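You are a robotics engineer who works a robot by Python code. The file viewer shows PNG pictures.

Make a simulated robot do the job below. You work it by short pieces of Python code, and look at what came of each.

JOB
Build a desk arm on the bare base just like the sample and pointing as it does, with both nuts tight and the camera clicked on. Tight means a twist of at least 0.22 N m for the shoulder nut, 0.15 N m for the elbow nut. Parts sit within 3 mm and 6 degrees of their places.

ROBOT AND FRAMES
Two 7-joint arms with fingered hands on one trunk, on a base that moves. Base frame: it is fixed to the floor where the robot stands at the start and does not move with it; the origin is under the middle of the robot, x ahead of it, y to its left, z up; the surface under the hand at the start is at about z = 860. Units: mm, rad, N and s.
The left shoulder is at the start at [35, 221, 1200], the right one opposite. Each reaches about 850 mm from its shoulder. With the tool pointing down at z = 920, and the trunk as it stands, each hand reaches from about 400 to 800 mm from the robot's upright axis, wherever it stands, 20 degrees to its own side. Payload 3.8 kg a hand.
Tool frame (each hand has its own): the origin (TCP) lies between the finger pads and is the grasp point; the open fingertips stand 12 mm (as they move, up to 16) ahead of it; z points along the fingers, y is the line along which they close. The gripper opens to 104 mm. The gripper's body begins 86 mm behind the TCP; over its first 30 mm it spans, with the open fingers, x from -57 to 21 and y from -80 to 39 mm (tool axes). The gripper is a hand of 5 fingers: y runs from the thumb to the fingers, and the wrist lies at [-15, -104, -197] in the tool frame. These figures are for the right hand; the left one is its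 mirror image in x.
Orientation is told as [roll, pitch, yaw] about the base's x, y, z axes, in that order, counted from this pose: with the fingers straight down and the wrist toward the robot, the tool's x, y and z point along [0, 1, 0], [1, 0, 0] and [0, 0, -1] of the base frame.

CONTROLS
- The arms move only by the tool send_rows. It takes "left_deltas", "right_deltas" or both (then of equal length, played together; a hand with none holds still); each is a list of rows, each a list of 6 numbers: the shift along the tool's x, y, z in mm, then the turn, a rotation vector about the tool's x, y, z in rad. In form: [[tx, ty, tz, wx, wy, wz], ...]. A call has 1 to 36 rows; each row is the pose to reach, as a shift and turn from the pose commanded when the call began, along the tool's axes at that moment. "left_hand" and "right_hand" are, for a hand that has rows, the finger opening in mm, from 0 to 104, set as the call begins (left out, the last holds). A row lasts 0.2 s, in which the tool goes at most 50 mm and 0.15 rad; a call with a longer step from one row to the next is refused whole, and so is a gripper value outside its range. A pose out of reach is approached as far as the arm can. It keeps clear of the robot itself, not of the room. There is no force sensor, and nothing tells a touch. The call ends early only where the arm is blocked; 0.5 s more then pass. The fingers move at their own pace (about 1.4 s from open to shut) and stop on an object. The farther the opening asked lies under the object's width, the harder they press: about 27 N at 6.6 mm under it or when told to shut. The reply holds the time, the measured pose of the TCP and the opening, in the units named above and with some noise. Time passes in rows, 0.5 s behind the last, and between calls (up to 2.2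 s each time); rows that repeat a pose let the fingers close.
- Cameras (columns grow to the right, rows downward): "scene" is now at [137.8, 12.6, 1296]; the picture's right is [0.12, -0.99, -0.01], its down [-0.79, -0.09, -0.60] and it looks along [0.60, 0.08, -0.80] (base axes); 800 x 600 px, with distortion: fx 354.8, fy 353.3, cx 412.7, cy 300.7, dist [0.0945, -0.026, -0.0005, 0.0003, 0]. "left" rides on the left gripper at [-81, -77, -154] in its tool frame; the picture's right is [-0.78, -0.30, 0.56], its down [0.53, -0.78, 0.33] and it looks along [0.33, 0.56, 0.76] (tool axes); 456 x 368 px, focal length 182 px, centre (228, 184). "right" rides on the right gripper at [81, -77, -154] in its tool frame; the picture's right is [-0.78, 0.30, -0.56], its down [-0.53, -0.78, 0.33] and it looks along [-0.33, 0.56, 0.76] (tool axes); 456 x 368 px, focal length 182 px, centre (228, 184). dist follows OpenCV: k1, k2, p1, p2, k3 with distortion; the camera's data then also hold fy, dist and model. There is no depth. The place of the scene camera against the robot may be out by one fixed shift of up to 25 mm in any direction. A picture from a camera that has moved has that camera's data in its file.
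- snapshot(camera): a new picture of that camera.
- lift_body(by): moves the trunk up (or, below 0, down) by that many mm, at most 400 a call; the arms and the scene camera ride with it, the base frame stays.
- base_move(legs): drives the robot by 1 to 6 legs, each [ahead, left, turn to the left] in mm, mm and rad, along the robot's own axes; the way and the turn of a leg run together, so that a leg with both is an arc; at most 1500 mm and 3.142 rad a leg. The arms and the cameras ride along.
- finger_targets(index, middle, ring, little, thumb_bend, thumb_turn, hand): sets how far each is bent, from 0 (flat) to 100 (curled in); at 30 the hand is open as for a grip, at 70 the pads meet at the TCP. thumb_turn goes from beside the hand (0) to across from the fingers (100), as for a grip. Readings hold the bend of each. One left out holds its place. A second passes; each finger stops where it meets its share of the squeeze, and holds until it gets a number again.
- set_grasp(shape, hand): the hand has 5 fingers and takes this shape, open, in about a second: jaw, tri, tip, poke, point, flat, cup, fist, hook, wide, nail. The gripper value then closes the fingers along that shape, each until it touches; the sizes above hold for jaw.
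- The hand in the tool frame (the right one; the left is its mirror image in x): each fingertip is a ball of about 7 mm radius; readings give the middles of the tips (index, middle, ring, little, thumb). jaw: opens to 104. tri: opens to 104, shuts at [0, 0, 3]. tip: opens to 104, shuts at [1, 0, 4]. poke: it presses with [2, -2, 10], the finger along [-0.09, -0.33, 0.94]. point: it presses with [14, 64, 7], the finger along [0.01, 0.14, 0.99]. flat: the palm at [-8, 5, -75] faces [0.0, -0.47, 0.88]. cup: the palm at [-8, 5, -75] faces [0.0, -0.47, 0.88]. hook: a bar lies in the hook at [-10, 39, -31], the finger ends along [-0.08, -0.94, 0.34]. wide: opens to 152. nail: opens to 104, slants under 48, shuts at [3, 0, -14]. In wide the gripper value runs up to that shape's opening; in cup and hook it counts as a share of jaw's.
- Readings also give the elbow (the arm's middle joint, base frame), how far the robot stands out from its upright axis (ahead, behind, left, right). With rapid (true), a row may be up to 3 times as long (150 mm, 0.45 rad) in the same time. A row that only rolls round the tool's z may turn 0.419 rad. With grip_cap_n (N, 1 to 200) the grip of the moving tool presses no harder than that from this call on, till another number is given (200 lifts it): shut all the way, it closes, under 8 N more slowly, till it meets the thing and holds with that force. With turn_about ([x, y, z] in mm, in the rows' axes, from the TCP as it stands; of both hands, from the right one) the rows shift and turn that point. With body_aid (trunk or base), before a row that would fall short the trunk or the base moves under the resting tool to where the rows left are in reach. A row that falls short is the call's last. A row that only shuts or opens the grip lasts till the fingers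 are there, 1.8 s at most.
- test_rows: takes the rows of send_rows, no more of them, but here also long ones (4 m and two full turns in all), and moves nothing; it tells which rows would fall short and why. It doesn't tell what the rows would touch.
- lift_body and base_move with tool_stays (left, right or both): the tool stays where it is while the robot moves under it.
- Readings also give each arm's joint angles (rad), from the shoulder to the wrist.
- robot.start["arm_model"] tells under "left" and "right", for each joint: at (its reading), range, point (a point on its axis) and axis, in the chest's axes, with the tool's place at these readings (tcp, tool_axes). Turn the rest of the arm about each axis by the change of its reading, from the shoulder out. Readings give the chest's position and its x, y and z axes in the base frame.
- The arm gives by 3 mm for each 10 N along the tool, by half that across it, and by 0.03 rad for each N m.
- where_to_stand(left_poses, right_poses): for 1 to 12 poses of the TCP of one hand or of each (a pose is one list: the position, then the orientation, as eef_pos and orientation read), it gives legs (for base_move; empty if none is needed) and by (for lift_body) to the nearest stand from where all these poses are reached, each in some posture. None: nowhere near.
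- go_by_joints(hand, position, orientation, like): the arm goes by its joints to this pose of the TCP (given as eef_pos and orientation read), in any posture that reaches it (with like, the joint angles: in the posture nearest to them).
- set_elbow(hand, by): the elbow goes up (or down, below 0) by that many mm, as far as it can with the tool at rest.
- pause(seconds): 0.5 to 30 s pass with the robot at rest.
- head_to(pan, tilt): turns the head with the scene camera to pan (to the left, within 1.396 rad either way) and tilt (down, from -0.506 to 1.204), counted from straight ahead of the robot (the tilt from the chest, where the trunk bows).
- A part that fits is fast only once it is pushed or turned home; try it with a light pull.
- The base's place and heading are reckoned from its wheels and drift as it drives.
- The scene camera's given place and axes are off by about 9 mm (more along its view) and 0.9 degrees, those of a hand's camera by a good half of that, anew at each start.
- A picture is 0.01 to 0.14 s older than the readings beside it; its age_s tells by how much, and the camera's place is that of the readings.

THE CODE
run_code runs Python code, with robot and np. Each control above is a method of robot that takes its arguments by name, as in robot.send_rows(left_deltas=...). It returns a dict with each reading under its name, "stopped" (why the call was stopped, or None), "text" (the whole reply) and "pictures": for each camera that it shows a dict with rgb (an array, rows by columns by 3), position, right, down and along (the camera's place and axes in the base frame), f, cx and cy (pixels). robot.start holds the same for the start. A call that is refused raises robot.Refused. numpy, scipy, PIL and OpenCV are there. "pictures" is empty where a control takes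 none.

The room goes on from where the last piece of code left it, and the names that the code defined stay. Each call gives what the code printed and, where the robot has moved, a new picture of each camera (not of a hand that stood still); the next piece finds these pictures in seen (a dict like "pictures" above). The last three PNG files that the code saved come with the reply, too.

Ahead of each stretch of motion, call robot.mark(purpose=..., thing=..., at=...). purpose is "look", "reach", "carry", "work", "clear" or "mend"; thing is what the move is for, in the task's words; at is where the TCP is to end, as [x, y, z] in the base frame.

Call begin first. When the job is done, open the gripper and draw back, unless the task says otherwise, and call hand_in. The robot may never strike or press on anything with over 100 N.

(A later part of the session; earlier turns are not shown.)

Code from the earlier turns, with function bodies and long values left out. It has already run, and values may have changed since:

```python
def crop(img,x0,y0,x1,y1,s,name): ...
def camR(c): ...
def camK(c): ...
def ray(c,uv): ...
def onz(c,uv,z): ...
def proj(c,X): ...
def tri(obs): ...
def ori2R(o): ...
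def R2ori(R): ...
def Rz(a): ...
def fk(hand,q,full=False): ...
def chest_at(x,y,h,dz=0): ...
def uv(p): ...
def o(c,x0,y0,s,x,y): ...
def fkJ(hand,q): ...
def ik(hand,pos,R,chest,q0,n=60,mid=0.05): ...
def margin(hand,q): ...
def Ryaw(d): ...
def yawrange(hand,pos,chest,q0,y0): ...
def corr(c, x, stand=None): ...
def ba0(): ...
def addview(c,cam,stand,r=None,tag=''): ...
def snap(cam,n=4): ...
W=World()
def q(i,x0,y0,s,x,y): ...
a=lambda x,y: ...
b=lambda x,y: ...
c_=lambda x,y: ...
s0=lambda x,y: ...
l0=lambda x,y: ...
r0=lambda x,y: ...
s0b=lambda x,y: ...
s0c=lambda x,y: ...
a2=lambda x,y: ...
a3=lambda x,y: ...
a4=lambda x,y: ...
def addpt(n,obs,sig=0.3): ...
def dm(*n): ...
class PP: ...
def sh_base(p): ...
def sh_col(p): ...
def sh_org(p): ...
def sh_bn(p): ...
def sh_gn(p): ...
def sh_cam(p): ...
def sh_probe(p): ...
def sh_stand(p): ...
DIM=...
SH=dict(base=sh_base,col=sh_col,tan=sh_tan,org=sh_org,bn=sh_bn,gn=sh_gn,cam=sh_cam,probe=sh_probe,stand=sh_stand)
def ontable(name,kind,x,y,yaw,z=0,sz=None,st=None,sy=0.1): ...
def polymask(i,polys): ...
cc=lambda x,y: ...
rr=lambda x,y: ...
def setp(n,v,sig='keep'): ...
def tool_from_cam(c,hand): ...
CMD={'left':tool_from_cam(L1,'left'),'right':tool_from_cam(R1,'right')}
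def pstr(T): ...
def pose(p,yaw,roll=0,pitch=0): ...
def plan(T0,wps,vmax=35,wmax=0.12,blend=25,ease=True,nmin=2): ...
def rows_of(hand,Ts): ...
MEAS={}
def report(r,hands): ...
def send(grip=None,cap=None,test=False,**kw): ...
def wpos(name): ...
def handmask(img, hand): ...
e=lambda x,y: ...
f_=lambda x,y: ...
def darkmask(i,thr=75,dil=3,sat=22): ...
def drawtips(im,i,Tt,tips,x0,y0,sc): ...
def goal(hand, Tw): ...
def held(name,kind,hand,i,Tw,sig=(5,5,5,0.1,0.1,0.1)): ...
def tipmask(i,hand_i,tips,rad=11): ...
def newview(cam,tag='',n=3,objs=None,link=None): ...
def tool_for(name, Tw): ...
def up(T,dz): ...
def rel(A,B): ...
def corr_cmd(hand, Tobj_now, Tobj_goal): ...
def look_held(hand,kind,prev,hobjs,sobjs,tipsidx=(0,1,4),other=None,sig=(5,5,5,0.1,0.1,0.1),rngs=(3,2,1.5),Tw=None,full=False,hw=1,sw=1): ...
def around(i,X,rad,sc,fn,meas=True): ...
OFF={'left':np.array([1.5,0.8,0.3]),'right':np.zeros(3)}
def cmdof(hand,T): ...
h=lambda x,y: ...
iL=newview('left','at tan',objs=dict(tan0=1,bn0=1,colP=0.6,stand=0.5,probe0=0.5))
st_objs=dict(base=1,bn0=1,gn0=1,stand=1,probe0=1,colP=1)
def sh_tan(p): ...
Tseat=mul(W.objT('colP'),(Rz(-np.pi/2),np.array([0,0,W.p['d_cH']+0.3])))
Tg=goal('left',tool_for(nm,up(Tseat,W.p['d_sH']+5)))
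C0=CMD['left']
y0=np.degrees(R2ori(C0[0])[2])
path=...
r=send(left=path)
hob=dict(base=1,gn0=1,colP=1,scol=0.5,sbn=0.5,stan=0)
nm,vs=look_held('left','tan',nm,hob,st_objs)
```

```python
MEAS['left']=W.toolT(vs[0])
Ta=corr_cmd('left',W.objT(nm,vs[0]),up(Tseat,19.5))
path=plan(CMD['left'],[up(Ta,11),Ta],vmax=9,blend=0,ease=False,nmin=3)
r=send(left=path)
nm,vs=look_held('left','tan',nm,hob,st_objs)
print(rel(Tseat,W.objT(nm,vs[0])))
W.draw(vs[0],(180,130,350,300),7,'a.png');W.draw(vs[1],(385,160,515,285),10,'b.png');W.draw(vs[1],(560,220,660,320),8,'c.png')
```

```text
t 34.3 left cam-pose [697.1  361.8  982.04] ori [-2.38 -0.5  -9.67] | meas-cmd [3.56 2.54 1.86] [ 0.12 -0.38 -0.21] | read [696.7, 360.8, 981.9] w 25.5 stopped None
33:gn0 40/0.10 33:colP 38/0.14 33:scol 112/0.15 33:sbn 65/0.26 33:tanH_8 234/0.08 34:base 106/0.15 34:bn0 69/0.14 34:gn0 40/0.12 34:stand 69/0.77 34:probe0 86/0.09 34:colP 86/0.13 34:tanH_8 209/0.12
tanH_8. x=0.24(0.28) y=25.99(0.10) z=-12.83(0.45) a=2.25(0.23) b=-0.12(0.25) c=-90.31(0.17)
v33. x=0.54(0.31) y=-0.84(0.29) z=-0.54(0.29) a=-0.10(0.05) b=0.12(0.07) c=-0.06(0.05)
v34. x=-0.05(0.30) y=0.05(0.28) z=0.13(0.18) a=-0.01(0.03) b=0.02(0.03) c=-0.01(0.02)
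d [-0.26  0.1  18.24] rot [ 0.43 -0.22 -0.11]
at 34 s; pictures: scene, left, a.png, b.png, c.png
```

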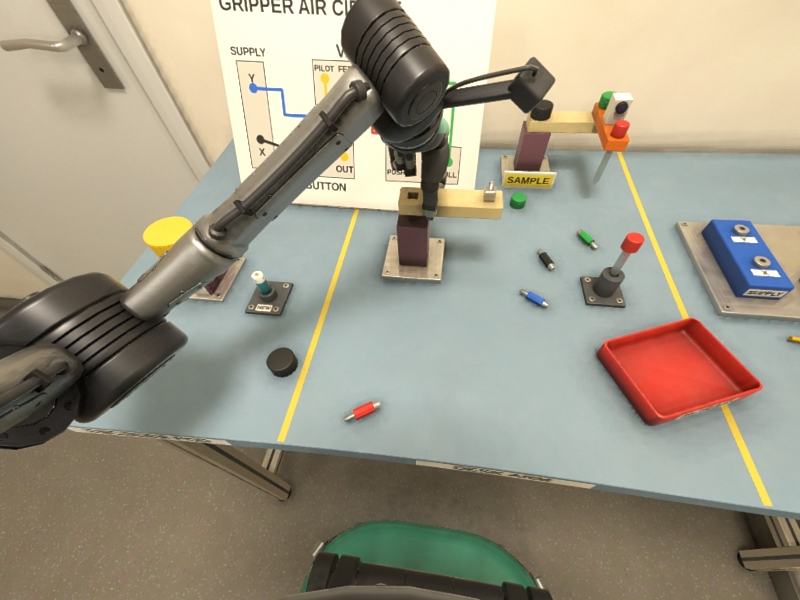

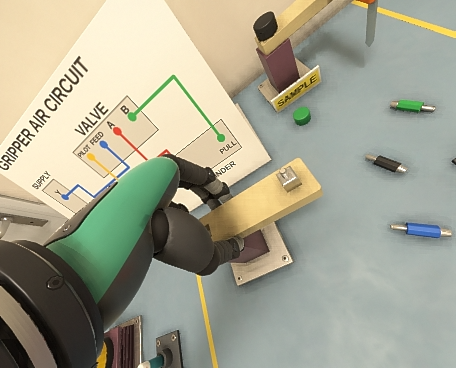

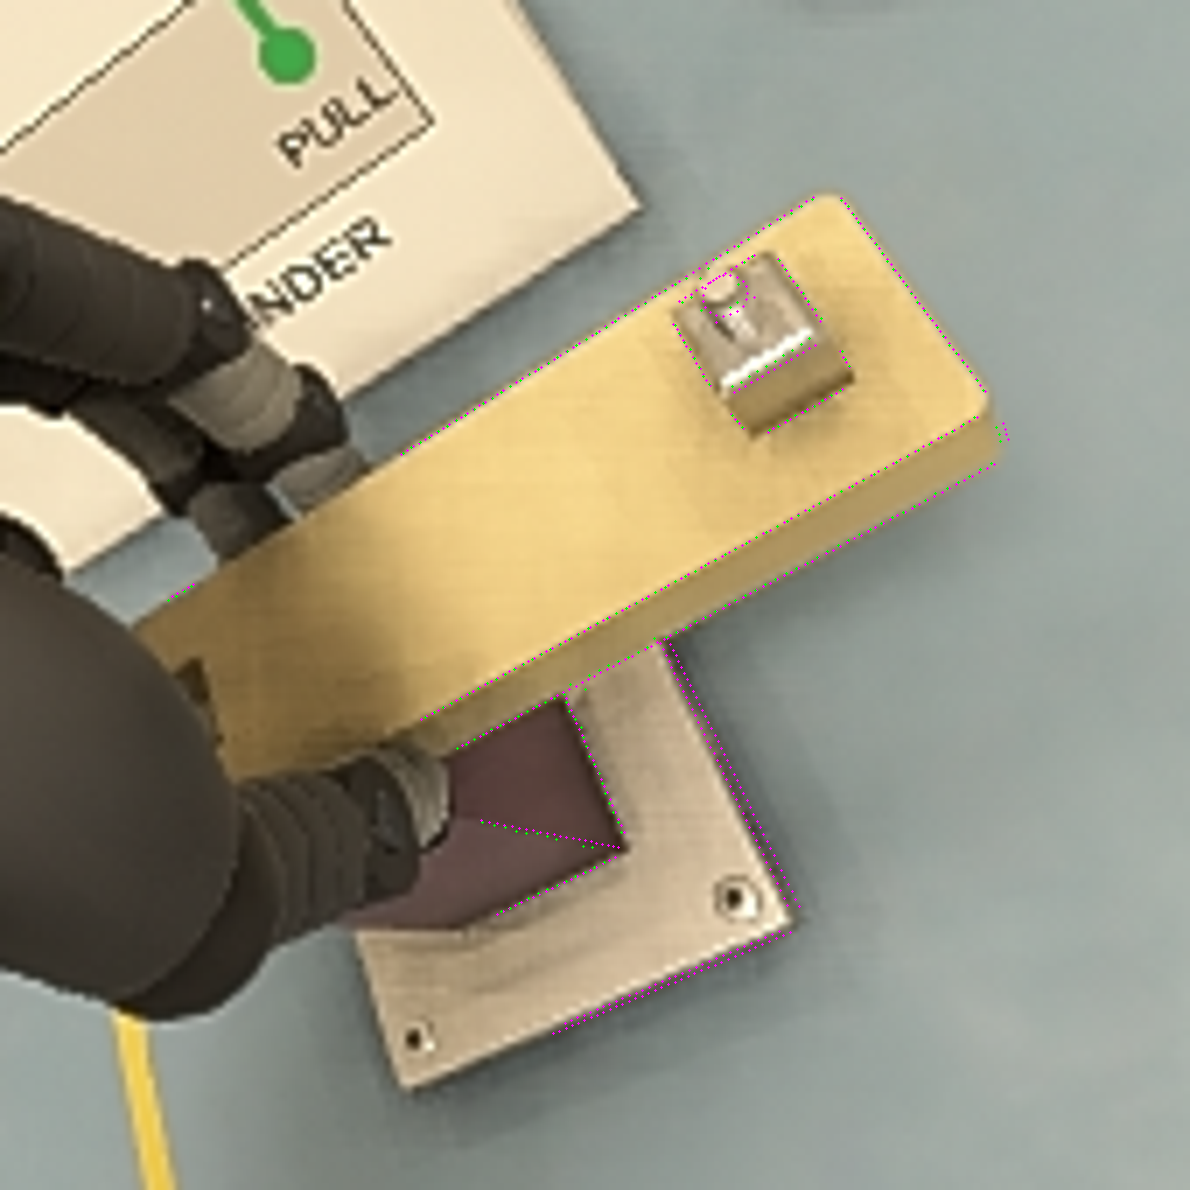

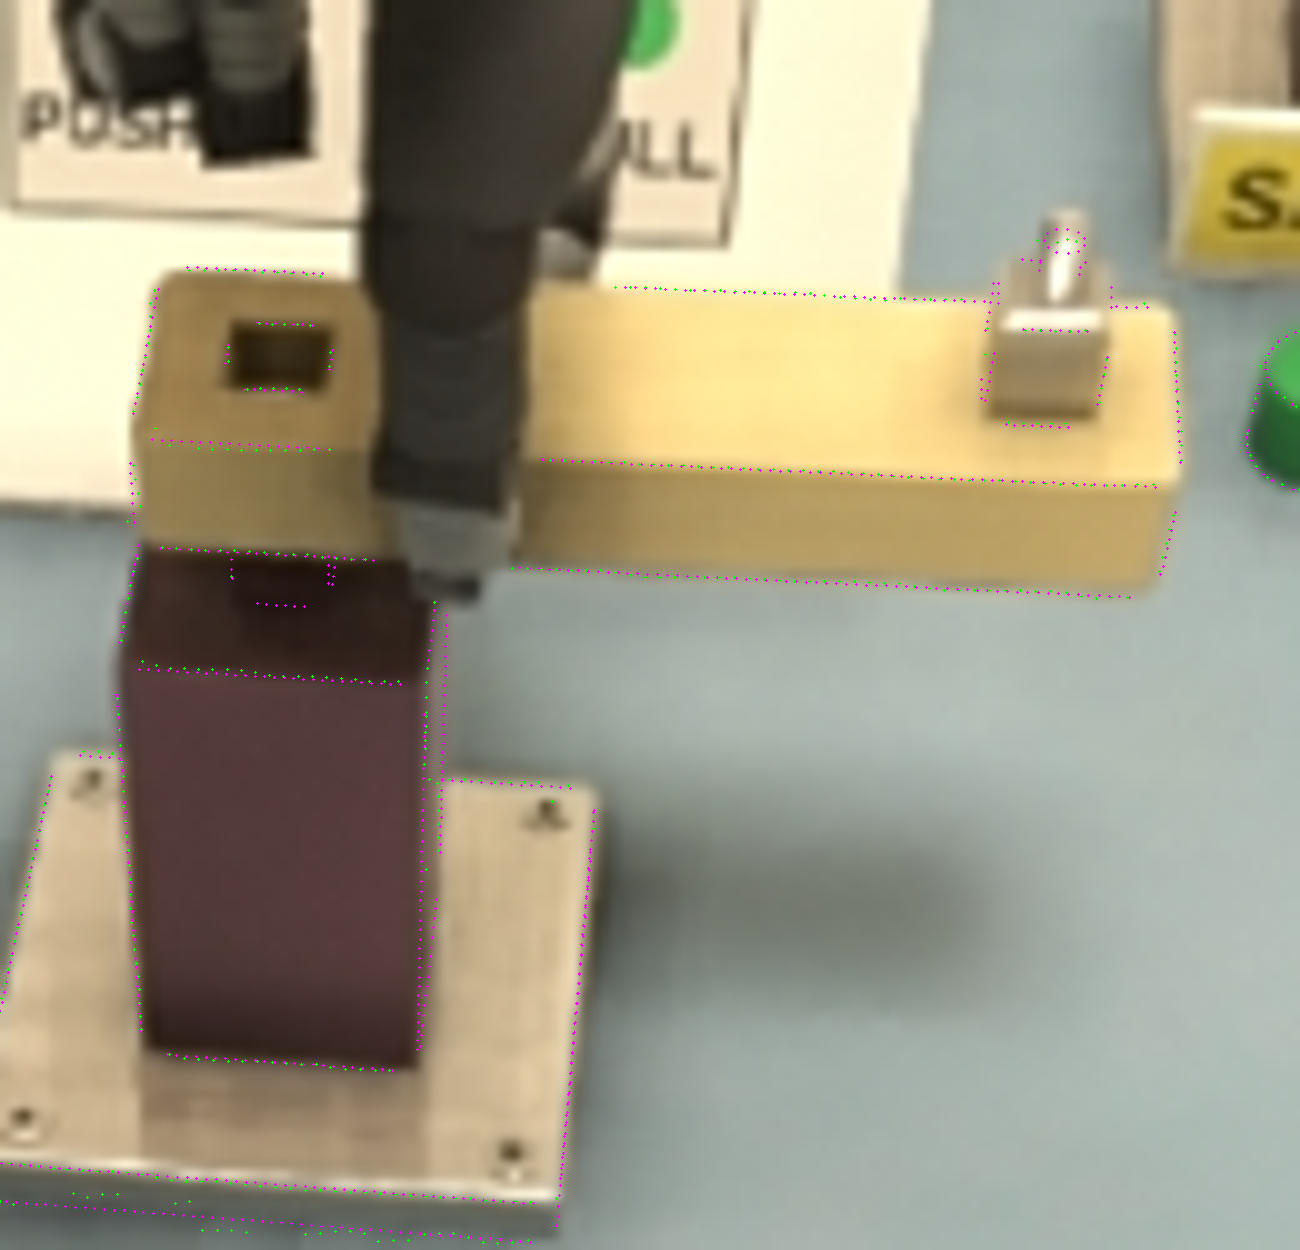

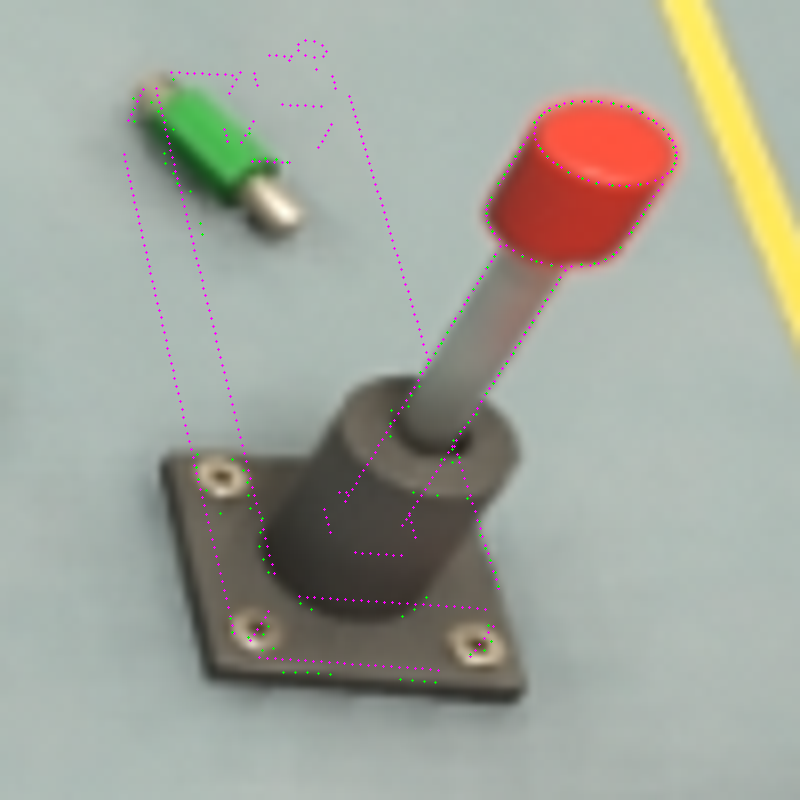

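```python
W.obj['stand']['shape']=sh_stand;W.obj['stand']['dims']=DIM['stand']
for i in(31,32,33,34):
    if 'stand' in W.views[i]['objs']: W.measure(i,'stand',1.5)
Ta=CMD['left']; Ta=(Ta[0],Ta[1]+Tseat[0]@[0.2,-0.05,0])
robot.mark(purpose='work',thing='upper arm (tan link)',at=up(Ta,-18)[1].round(1).tolist())
r=send(left=[up(Ta,-d) for d in(1.5,3,4.5,6)])
nm,vs=look_held('left','tan',nm,hob,st_objs)
print(rel(Tseat,W.objT(nm,vs[0])))
```

```text
t 35.6 left cam-pose [695.51 360.92 977.29] ori [-2.51 -0.59 -9.59] | meas-cmd [2.05 1.84 3.12] [-0.03 -0.45 -0.13] | read [697.9, 360.9, 976.5] w 25.6 stopped None
35:gn0 40/0.14 35:colP 37/0.16 35:scol 114/0.13 35:sbn 67/0.21 35:tanH_9 228/0.09 36:base 103/0.15 36:bn0 69/0.13 36:gn0 40/0.09 36:stand 123/0.12 36:probe0 81/0.09 36:colP 83/0.14 36:tanH_9 200/0.08
tanH_9. x=0.68(0.29) y=26.32(0.09) z=-11.22(0.48) a=5.09(0.24) b=-0.45(0.25) c=-90.69(0.18)
v35. x=-0.12(0.31) y=-1.08(0.30) z=0.12(0.30) a=-0.07(0.05) b=0.04(0.07) c=0.06(0.05)
v36. x=-0.02(0.30) y=0.00(0.27) z=0.12(0.17) a=-0.01(0.03) b=0.01(0.03) c=-0.01(0.02)
d [-0.34  0.08 15.22] rot [ 0.87  2.6  -0.46]
at 36 s; pictures: scene, left
```

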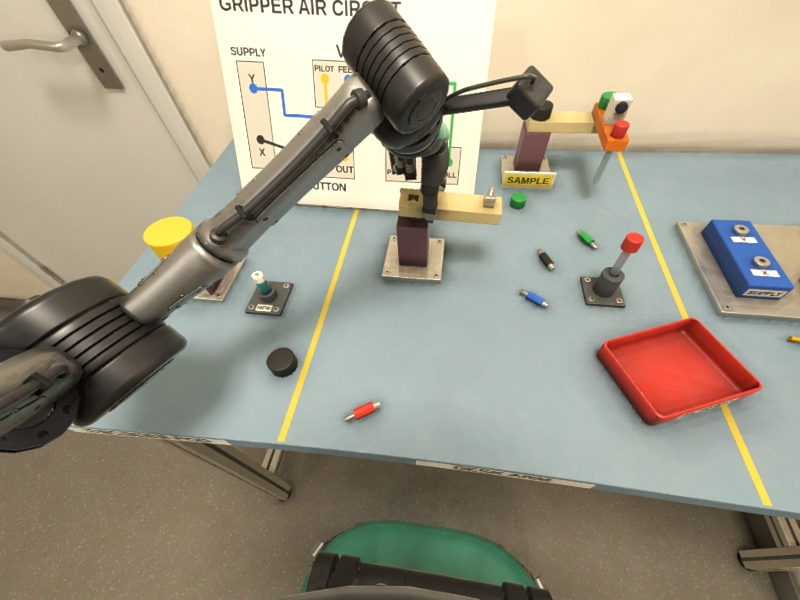

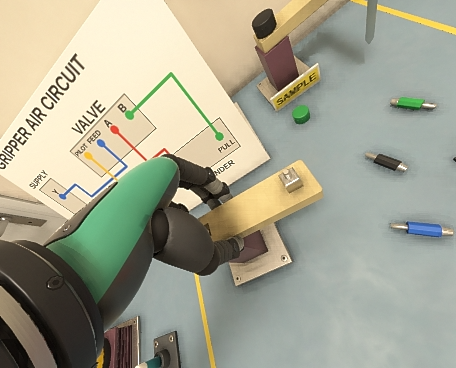

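```python
def shift(T,F,d): return (T[0],T[1]+F[0]@np.array(d,float))
Tq=CMD['left']
path=[shift(Tq,Tseat,d) for d in[(0.4,0.5,0.3),(0.6,1.1,0.3),(1.3,0.8,0.3),(1.1,0,0.3),(0.3,-0.2,0.3),(-0.4,0.5,0.3),(0.0,1.3,0.3),(0.4,0.7,0.3)]]
r=send(left=path)
nm,vs=look_held('left','tan',nm,hob,st_objs)
print(rel(Tseat,W.objT(nm,vs[0])))
W.draw(vs[1],(385,170,515,255),10,'b.png',False)
```

```text
t 37.3 left cam-pose [696.77 360.17 976.25] ori [-2.59 -0.49 -9.57] | meas-cmd [2.7  1.61 1.77] [-0.09 -0.34 -0.12] | read [698.1, 360.9, 976.2] w 25.5 stopped None
37:gn0 42/0.11 37:colP 36/0.13 37:scol 114/0.15 37:sbn 68/0.19 37:tanH_10 231/0.08 38:base 106/0.17 38:bn0 69/0.13 38:gn0 40/0.09 38:stand 123/0.13 38:probe0 81/0.10 38:colP 85/0.11 38:tanH_10 203/0.13
tanH_10. x=0.14(0.29) y=26.20(0.10) z=-12.22(0.46) a=2.74(0.24) b=-0.12(0.25) c=-90.21(0.17)
v37. x=-0.22(0.31) y=-0.48(0.29) z=-0.06(0.29) a=-0.12(0.05) b=0.03(0.07) c=0.07(0.05)
v38. x=0.04(0.30) y=-0.03(0.27) z=0.17(0.17) a=-0.01(0.03) b=0.02(0.03) c=-0.01(0.02)
d [-0.06  0.2  13.1 ] rot [0.41 0.19 0.03]
at 37 s; pictures: scene, b.png
```

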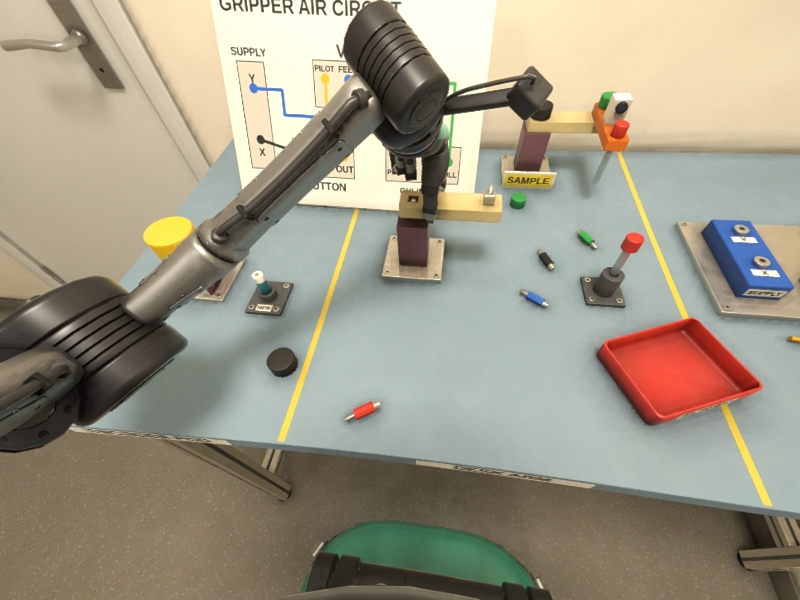

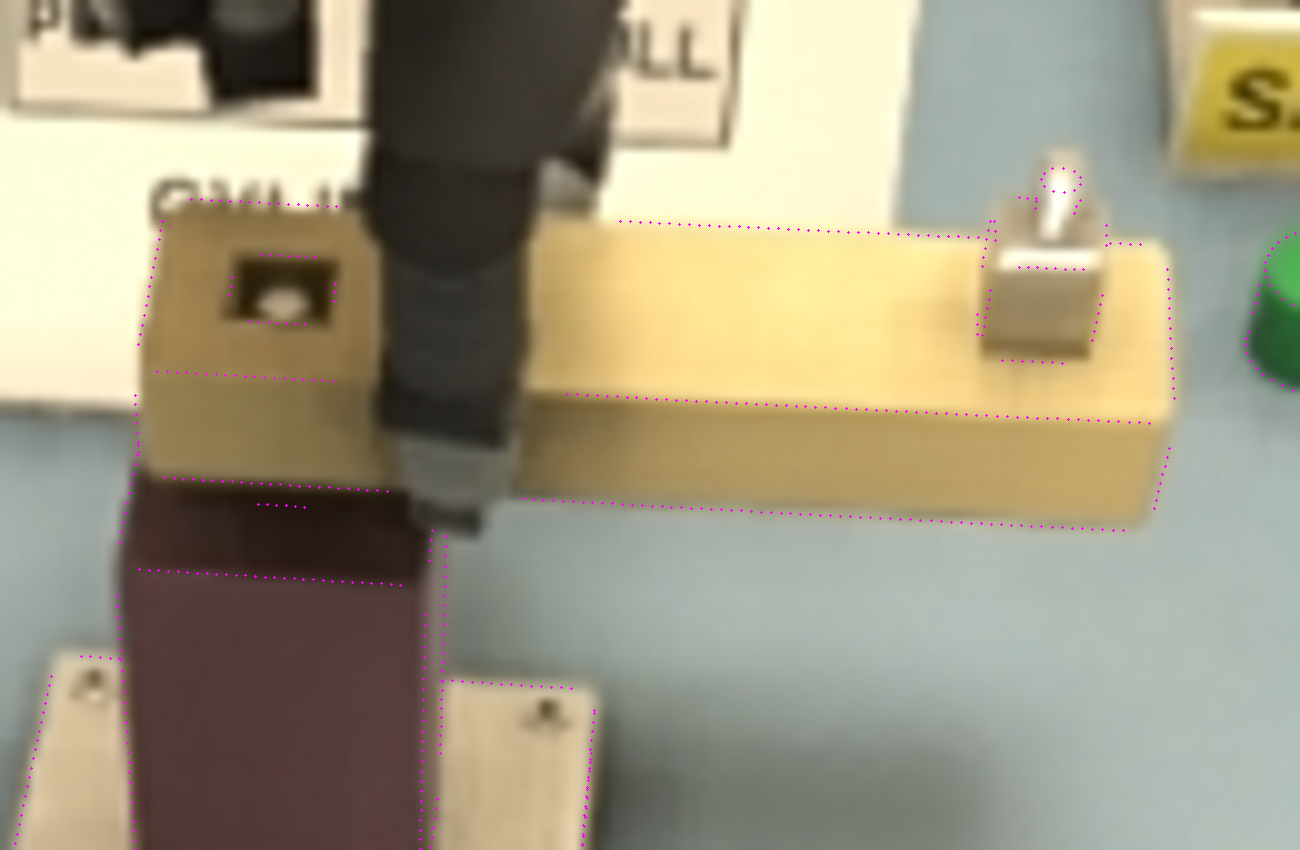

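```python
Tq=CMD['left']
r=send(left=[up(Tq,-d) for d in(2.5,6,9.5,12.5,14.5,15.5)])
nm,vs=look_held('left','tan',nm,hob,st_objs)
print(rel(Tseat,W.objT(nm,vs[0])))
W.draw(vs[1],(385,170,515,255),10,'b.png',False)
```

```text
t 38.9 left cam-pose [696.58 359.76 964.46] ori [-2.58 -0.63 -9.69] | meas-cmd [2.5  1.2  5.48] [-0.1  -0.48 -0.23] | read [698.6, 360.3, 962.4] w 26.3 stopped None
39:base 3/0.48 39:gn0 45/0.18 39:colP 31/0.29 39:scol 121/0.14 39:sbn 56/0.28 39:tanH_11 232/0.06 40:base 104/0.17 40:bn0 69/0.12 40:gn0 40/0.12 40:stand 123/0.13 40:probe0 81/0.08 40:colP 99/0.13 40:tanH_11 191/0.12
tanH_11. x=0.29(0.30) y=26.52(0.10) z=-11.80(0.51) a=4.22(0.27) b=0.44(0.26) c=-90.28(0.18)
v39. x=0.34(0.31) y=-0.29(0.30) z=1.20(0.31) a=-0.16(0.05) b=0.04(0.07) c=0.03(0.05)
v40. x=-0.01(0.30) y=-0.01(0.27) z=0.12(0.17) a=-0.01(0.03) b=0.01(0.03) c=-0.01(0.02)
d [-0.02  0.53  0.33] rot [-0.04  1.67 -0.12]
at 39 s; pictures: scene, left, b.png
```

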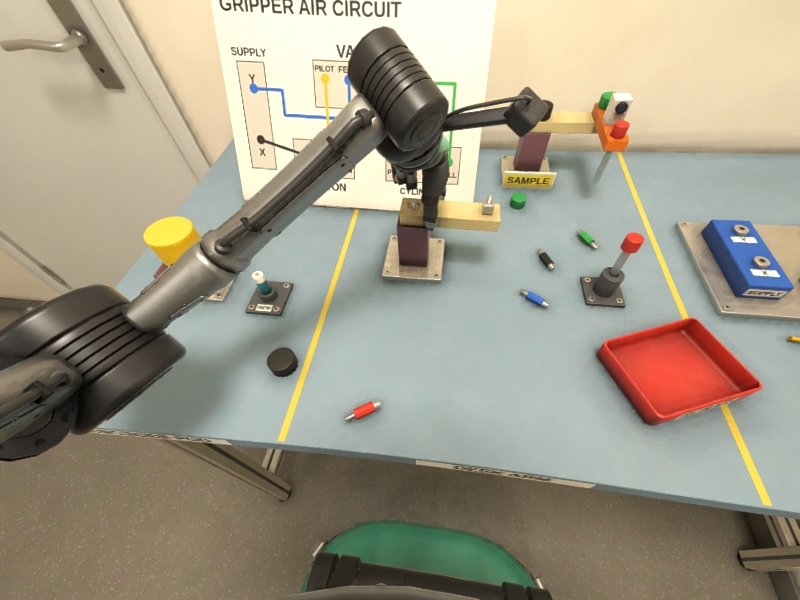

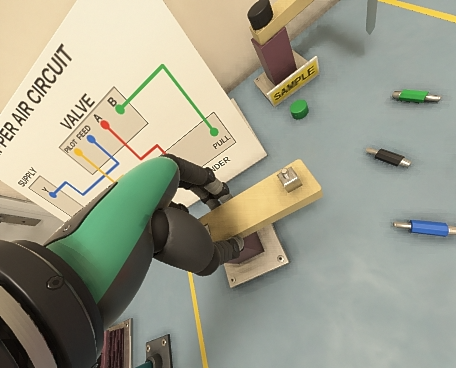

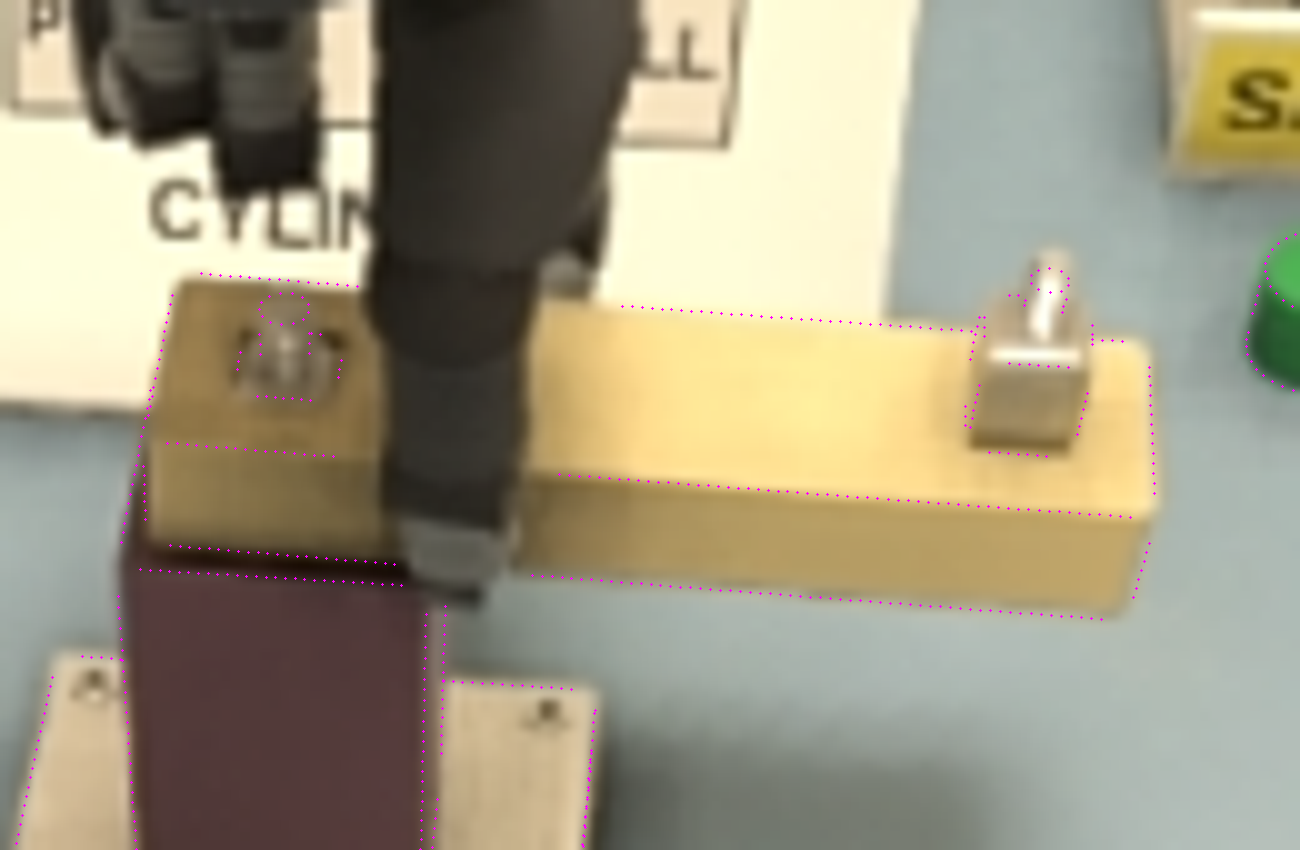

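```python
MEAS['left']=W.toolT(vs[0])
Tq=CMD['left']; Tn=up(Tq,2.5)
OFF['left']=np.array([2.6,1.3,1.8])
pb,_=wpos('bn0'); print(pb)
A=cmdof('left',pose([pb[0],pb[1],915],-30))
pL=plan(Tn,[up(Tn,36),cmdof('left',pose([pb[0]+25,pb[1]-25,975],-28)),A],vmax=36,wmax=0.135,blend=25)
for T in pL: print(pstr(T))
B=Tseat[1]
t2=[cmdof('left',pose([pb[0],pb[1],873],-30)),cmdof('left',pose([pb[0],pb[1],960],-20)),cmdof('left',pose([B[0]-40,B[1]+40,1010],40))]+[cmdof('left',pose([B[0],B[1],990],y)) for y in(60,70,80,90,60,30,0,-30,-60,-90,-110,-130,-150)]
send(left=pL+t2,test=True)
```

```text
[526.33 567.38 859.75]
[694.06 358.58 978.84] ori [-2.56 -0.14 -9.46]
[680.11 376.1  995.14] ori [ -2.31  -0.16 -11.24]
[658.6  403.12 991.55] ori [ -1.93  -0.18 -13.98]
[637.09 430.13 987.96] ori [ -1.55  -0.18 -16.73]
[615.58 457.14 984.37] ori [ -1.17  -0.17 -19.47]
[594.07 484.15 980.77] ori [ -0.79  -0.13 -22.22]
[572.56 511.17 977.18] ori [ -0.41  -0.08 -24.96]
[551.19 537.78 971.67] ori [ -0.06  -0.01 -27.65]
[536.82 553.   944.61] ori [  0.     0.   -28.95]
[528.1  561.72 923.67] ori [  0.     0.   -29.65]
[523.73 566.08 913.2 ] ori [  0.   0. -30.]
left hand would fall short: row 8, 9, 10, 11, 12, 13, 14 (row 8: joint 4 at its end (1 is at the shoulder); short by 35.0 mm and 0.052 rad; another posture of the arm reaches the last pose; with body_aid the robot looks for a place from which the rows are in reach)
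left fingertips at the last pose, as now bent (base frame): [[679.0, 383.0, 985.0], [687.0, 367.0, 985.0], [718.0, 366.0, 1054.0], [724.0, 356.0, 1060.0], [722.0, 397.0, 986.0]]
at 39 s; pictures: scene
```

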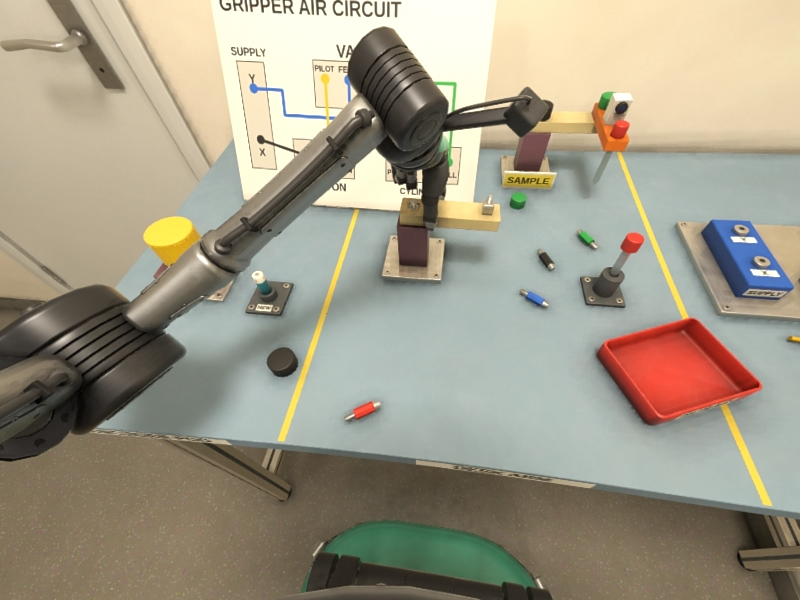

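```python
def tst(hand,Ts,label=''):
    r=robot.test_rows(**{hand+'_deltas':rows_of(hand,Ts)}); print(label,r['text'].split('\n')[0]); return r
for y in(-100,-80,-65,40,55,70):
    A=cmdof('left',pose([pb[0],pb[1],915],y))
    pL=plan(Tn,[up(Tn,36),cmdof('left',pose([pb[0]+35,pb[1]-35,970],-10+0.85*(y+10))),A],vmax=36,wmax=0.135,blend=25)
    t2=[cmdof('left',pose([pb[0],pb[1],873],y)),cmdof('left',pose([pb[0],pb[1],940],y)),cmdof('left',pose([B[0]-60,B[1]+60,1010],(y+60)/2))]+[cmdof('left',pose([B[0],B[1],990],yy)) for yy in(60,70,80,90,60,30,0,-30,-60,-90,-110,-130)]
    tst('left',pL+t2,'%d n=%d'%(y,len(pL)))
```

```text
-100 n=15 every row is in reach
-80 n=13 every row is in reach
-65 n=11 every row is in reach
40 n=11 left hand would fall short: row 10, 11, 13 (row 10: joint 4, 6 at its end (1 is at the shoulder); short by 11.0 mm and 0.017 rad; another posture of the arm reaches the last pose; with body_aid the robot looks for a place from which the rows are in reach)
55 n=12 every row is in reach
70 n=14 every row is in reach
at 39 s; pictures: scene
```

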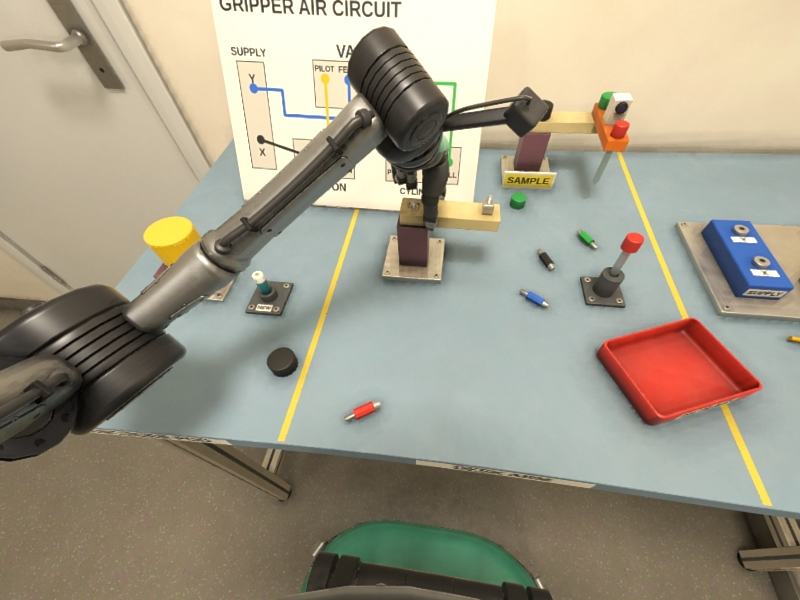

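```python
robot.mark(purpose='clear',thing='upper arm (tan link)',at=up(Tn,40)[1].round(1).tolist())
r=send(left=[Tn,Tn,Tn],grip={'left':56})
y=70
A=cmdof('left',pose([pb[0],pb[1],910],y))
pL=plan(Tn,[up(Tn,44),cmdof('left',pose([pb[0]+35,pb[1]-35,975],58)),A],vmax=34,wmax=0.135,blend=22)
for T in pL[:5]: print(pstr(T))
robot.mark(purpose='reach',thing='shoulder nut (black)',at=[float(pb[0]),float(pb[1]),873.0])
r=send(left=pL); print(r['left_joint angles'],r['left_elbow'])
```

```text
t 39.9 left cam-pose [697.31 359.77 962.65] ori [-2.51 -0.48 -9.6 ] | meas-cmd [3.24 1.21 1.17] [-0.   -0.34 -0.14] | read [698.3, 360.1, 962.3] w 45.9 stopped None
[694.08 358.56 977.95] ori [-2.56 -0.14 -9.46]
[ 688.68  365.44 1003.98] ori [-2.47 -0.08 -6.77]
[ 673.65  384.59 1000.61] ori [-2.21  0.08  0.72]
[658.63 403.75 997.02] ori [-1.93  0.19  8.21]
[643.6  422.91 993.44] ori [-1.64  0.27 15.7 ]
t 43.3 left cam-pose [525.11 570.03 909.57] ori [-0.21 -0.12 70.13] | meas-cmd [1.38 3.94 1.37] [ 0.04 -0.24  0.13] | read [527.5, 569.3, 909.4] w 56.8 stopped None
[1.738, 0.84, -1.997, 2.346, 1.22, -1.909, 2.943] [494.7, 788.8, 1208.9]
at 43 s; pictures: scene, left
```

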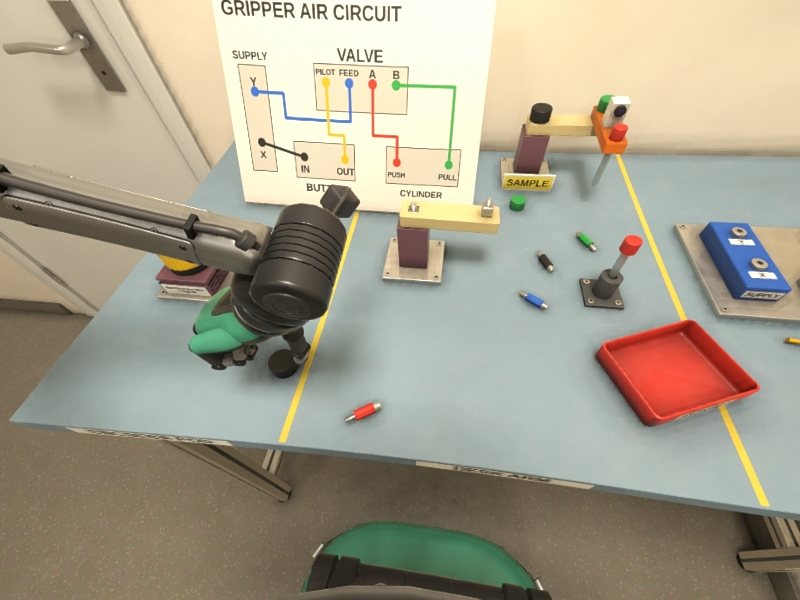

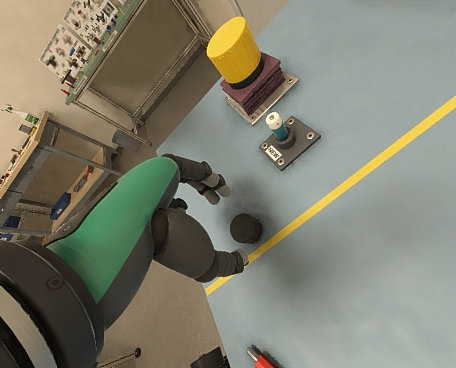

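```python
W.addobj('tanP',SH['tan'],DIM['tan'],[0,0,W.p['d_cH']+0.3,0.0,0,-np.pi/2],[0.3,0.3,1,0.04,0.01,0.03],'colP')
iL=newview('left','over bn',objs=dict(bn0=1)); iS=newview('scene','over bn',objs=dict(base=1,gn0=1,stand=1,probe0=1,colP=1,tanP=1),link={'left':iL})
W.views[iL]['mask']|=tipmask(iL,iL,[r['left_fingertips'][k] for k in(0,1,4)])
def autopt(i,pn,rad=2.5,dark=True):
    X=np.array([W.p['P'+pn+'.'+k] for k in 'xyz']); u=W.proj(i,X)[0]; g=W.views[i]['img'].mean(2)
    gs=gaussian_filter(g,0.6)-gaussian_filter(g,1.6); o_=np.arange(-rad,rad+0.01,0.1); xx,yy=np.meshgrid(u[0]+o_,u[1]+o_)
    v=map_coordinates(gs,[yy,xx],order=3); k=np.unravel_index(v.argmin(),v.shape); un=np.array([xx[k],yy[k]])
    W.pts.append((i,'P'+pn,un,0.3)); return (un-u).round(2)
print([autopt(iL,n) for n in('nNL','nNR','nFR','uFR','uNR')])
W.fit([iL,iS],rngs=(3,2,1.5),verbose=False)
W.show('mleft','table','bn0','tanP','colP','v%d.'%iL)
MEAS['left']=W.toolT(iL); print(pstr(MEAS['left']))
W.draw(iL,(190,90,340,290),6,'a.png');W.draw(iS,(380,180,510,290),9,'b.png')
pb,_=wpos('bn0')
Tg=pose([pb[0],pb[1],pb[2]+13.5],70); Tg=(Tg[0],Tg[1]+Tg[0]@[0,0.8,0]); Tg=goal('left',Tg)
r=send(left=plan(CMD['left'],[Tg],vmax=18),grip={'left':52})
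```

```text
[array([-1.1,  0.5]), array([-1.6,  0.3]), array([-1.7,  0.5]), array([-1.6,  0.8]), array([-1.6,  0.7])]
mleft .x=0.51(0.65) .y=-4.79(0.48) .z=0.10(0.90) .a=-0.15(0.06) .b=0.37(0.04) .c=0.60(0.06)
table .x=0.00(0.00) .y=0.00(0.00) .z=859.84(1.13) .a=0.00(0.00) .b=0.00(0.00) .c=0.00(0.00)
bn0 .x=526.04(0.32) .y=567.46(0.33) .z=0.00(0.00) .a=0.00(0.00) .b=0.00(0.00) .c=0.00(0.00)
tanP .x=0.09(0.29) .y=0.12(0.18) .z=80.41(0.36) .a=1.76(0.58) .b=-0.30(0.35) .c=-90.13(0.67)
colP .x=-0.15(0.17) .y=0.14(0.10) .z=10.47(0.19) .a=0.08(0.09) .b=0.06(0.10) .c=0.56(0.18)
v41. x=0.68(0.41) y=-0.16(0.44) z=-0.23(0.41) a=0.07(0.08) b=0.10(0.09) c=0.00(0.08)
[526.07 569.58 909.29] ori [-0.3  -0.12 70.05]
t 44.4 left cam-pose [526.09 566.75 873.55] ori [ 0.26  0.02 70.07] | meas-cmd [2.12 2.03 1.31] [ 0.09 -0.07  0.12] | read [526.7, 567.6, 873.7] w 51.4 stopped None
at 44 s; pictures: scene, left, a.png, b.png
```

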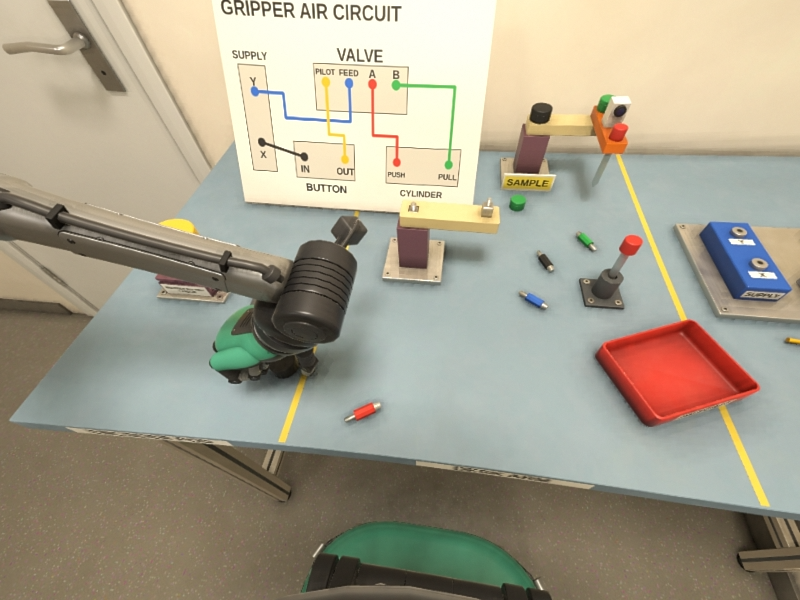

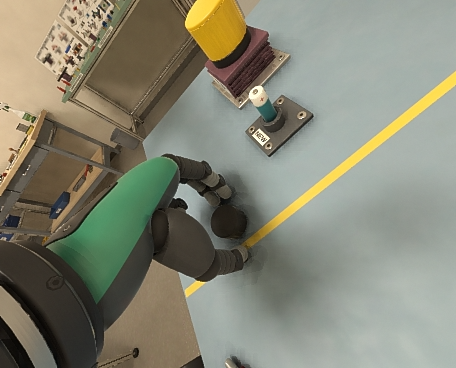

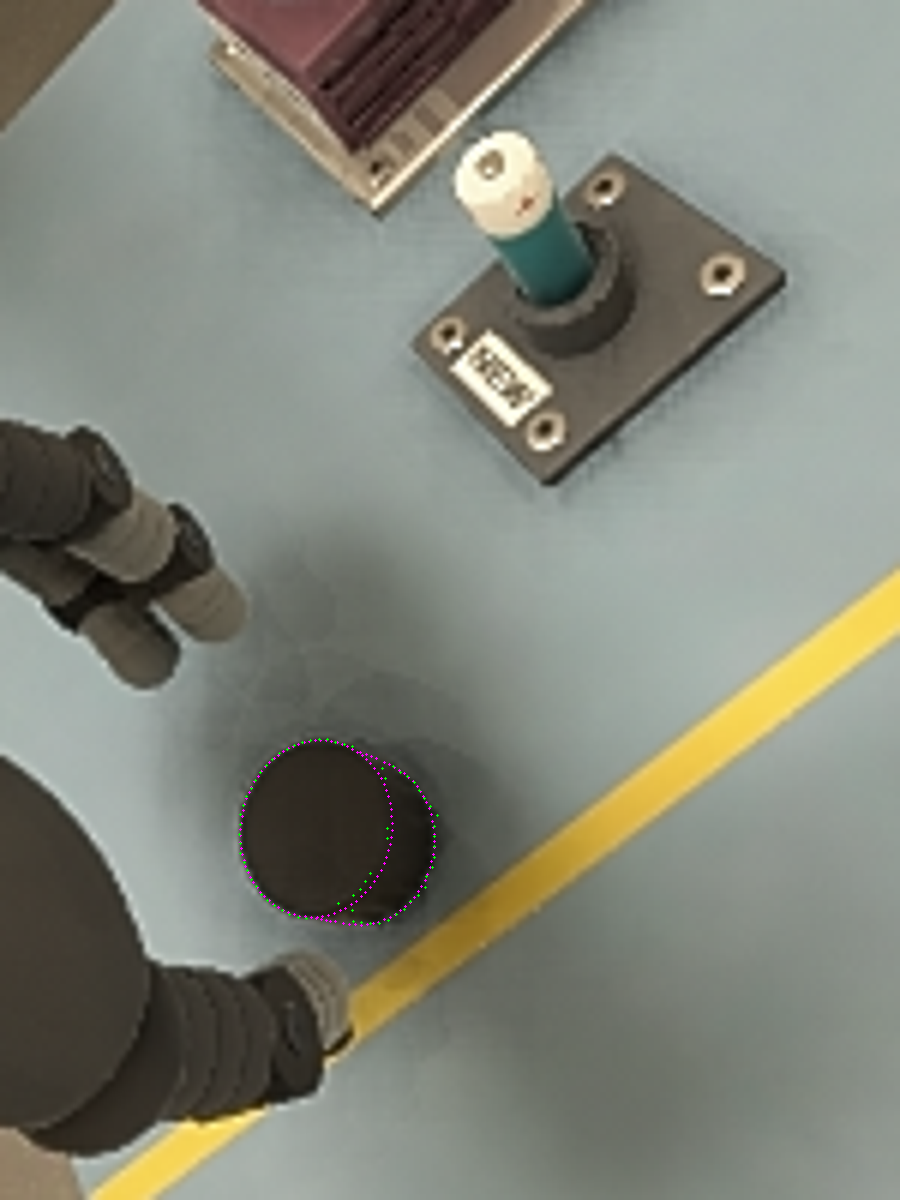

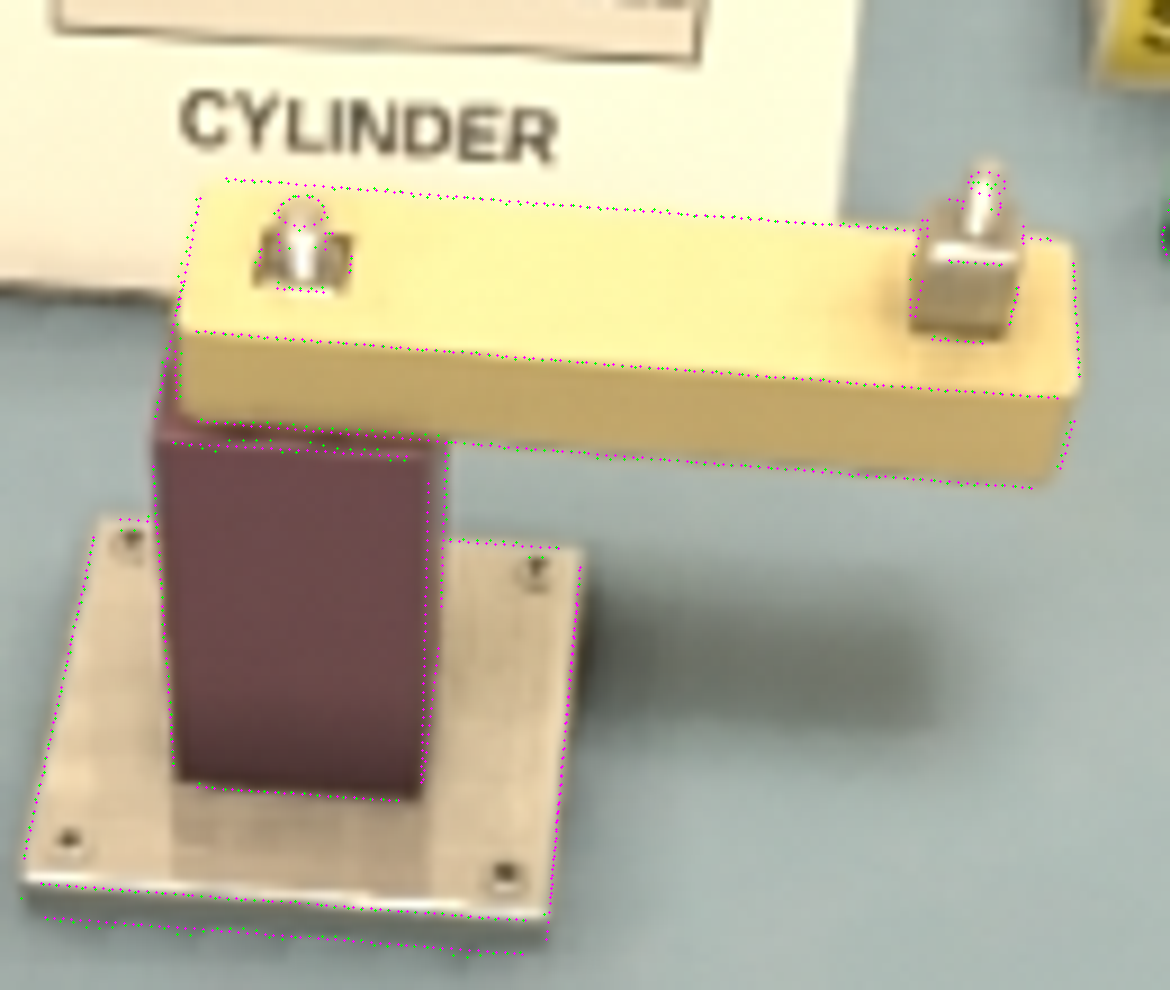

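```python
r=send(left=[CMD['left']]*4,grip={'left':16}); print(r['left_fingertips'])
st_objs=dict(base=1,gn0=1,stand=1,probe0=1,colP=1,tanP=1)
iL=newview('left','bn gripped'); 
print([autopt(iL,n) for n in('nNL','nNR','nFR','nFL','uNR')])
held('bnH0','bn','left',iL,W.objT('bn0'),(3,3,0.4,0.01,0.01,None)); W.views[iL]['objs']={'bnH0':1}
W.views[iL]['mask']=tipmask(iL,iL,[r['left_fingertips'][k] for k in(0,1,4)],rad=7)
W.fit([iL],rngs=(3,2,1.5),solveviews=[iL],free=lambda n:n.startswith('bnH0') or n.startswith('v%d.'%iL))
W.show('bnH0','v%d.'%iL); print(rel(W.objT('bn0'),W.objT('bnH0',iL)))
def bright(i,box,sc,fn,g=0.55,meas=True):
    v=W.views[i]; im=v['img']; v['img']=255*(im/255)**g; x=W.draw(i,box,sc,fn,meas) if meas is not None else crop(v['img'].astype(np.uint8),*box,sc,fn); v['img']=im
bright(iL,(180,170,280,270),10,'a.png')
```

```text
t 46.1 left cam-pose [525.93 566.59 873.4 ] ori [ 0.25  0.04 70.06] | meas-cmd [1.95 1.88 1.16] [ 0.06 -0.08  0.11] | read [526.5, 567.4, 873.5] w 25.0 stopped None
[[-10.8, 21.1, 3.5], [8.5, 19.9, 2.6], [25.2, -6.4, -63.4], [35.8, -7.8, -67.6], [0.4, -19.3, 1.8]]
[array([ 0.7, -0.1]), array([ 1.1, -0.6]), array([ 0.8, -0.3]), array([ 0.7, -0.3]), array([0.3, 0. ])]
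43:bnH0 50/0.14
bnH0 .x=2.36(0.29) .y=-0.64(0.29) .z=-13.46(0.37) .a=-0.20(0.56) .b=-0.13(0.54) .c=-70.06(0.00)
v43. x=-0.59(0.37) y=0.20(0.37) z=0.14(0.51) a=0.00(0.08) b=-0.05(0.09) c=0.02(0.10)
d [0.59 1.55 0.36] rot [ 0.14  0.06 -0.  ]
at 46 s; pictures: scene, left, a.png
```

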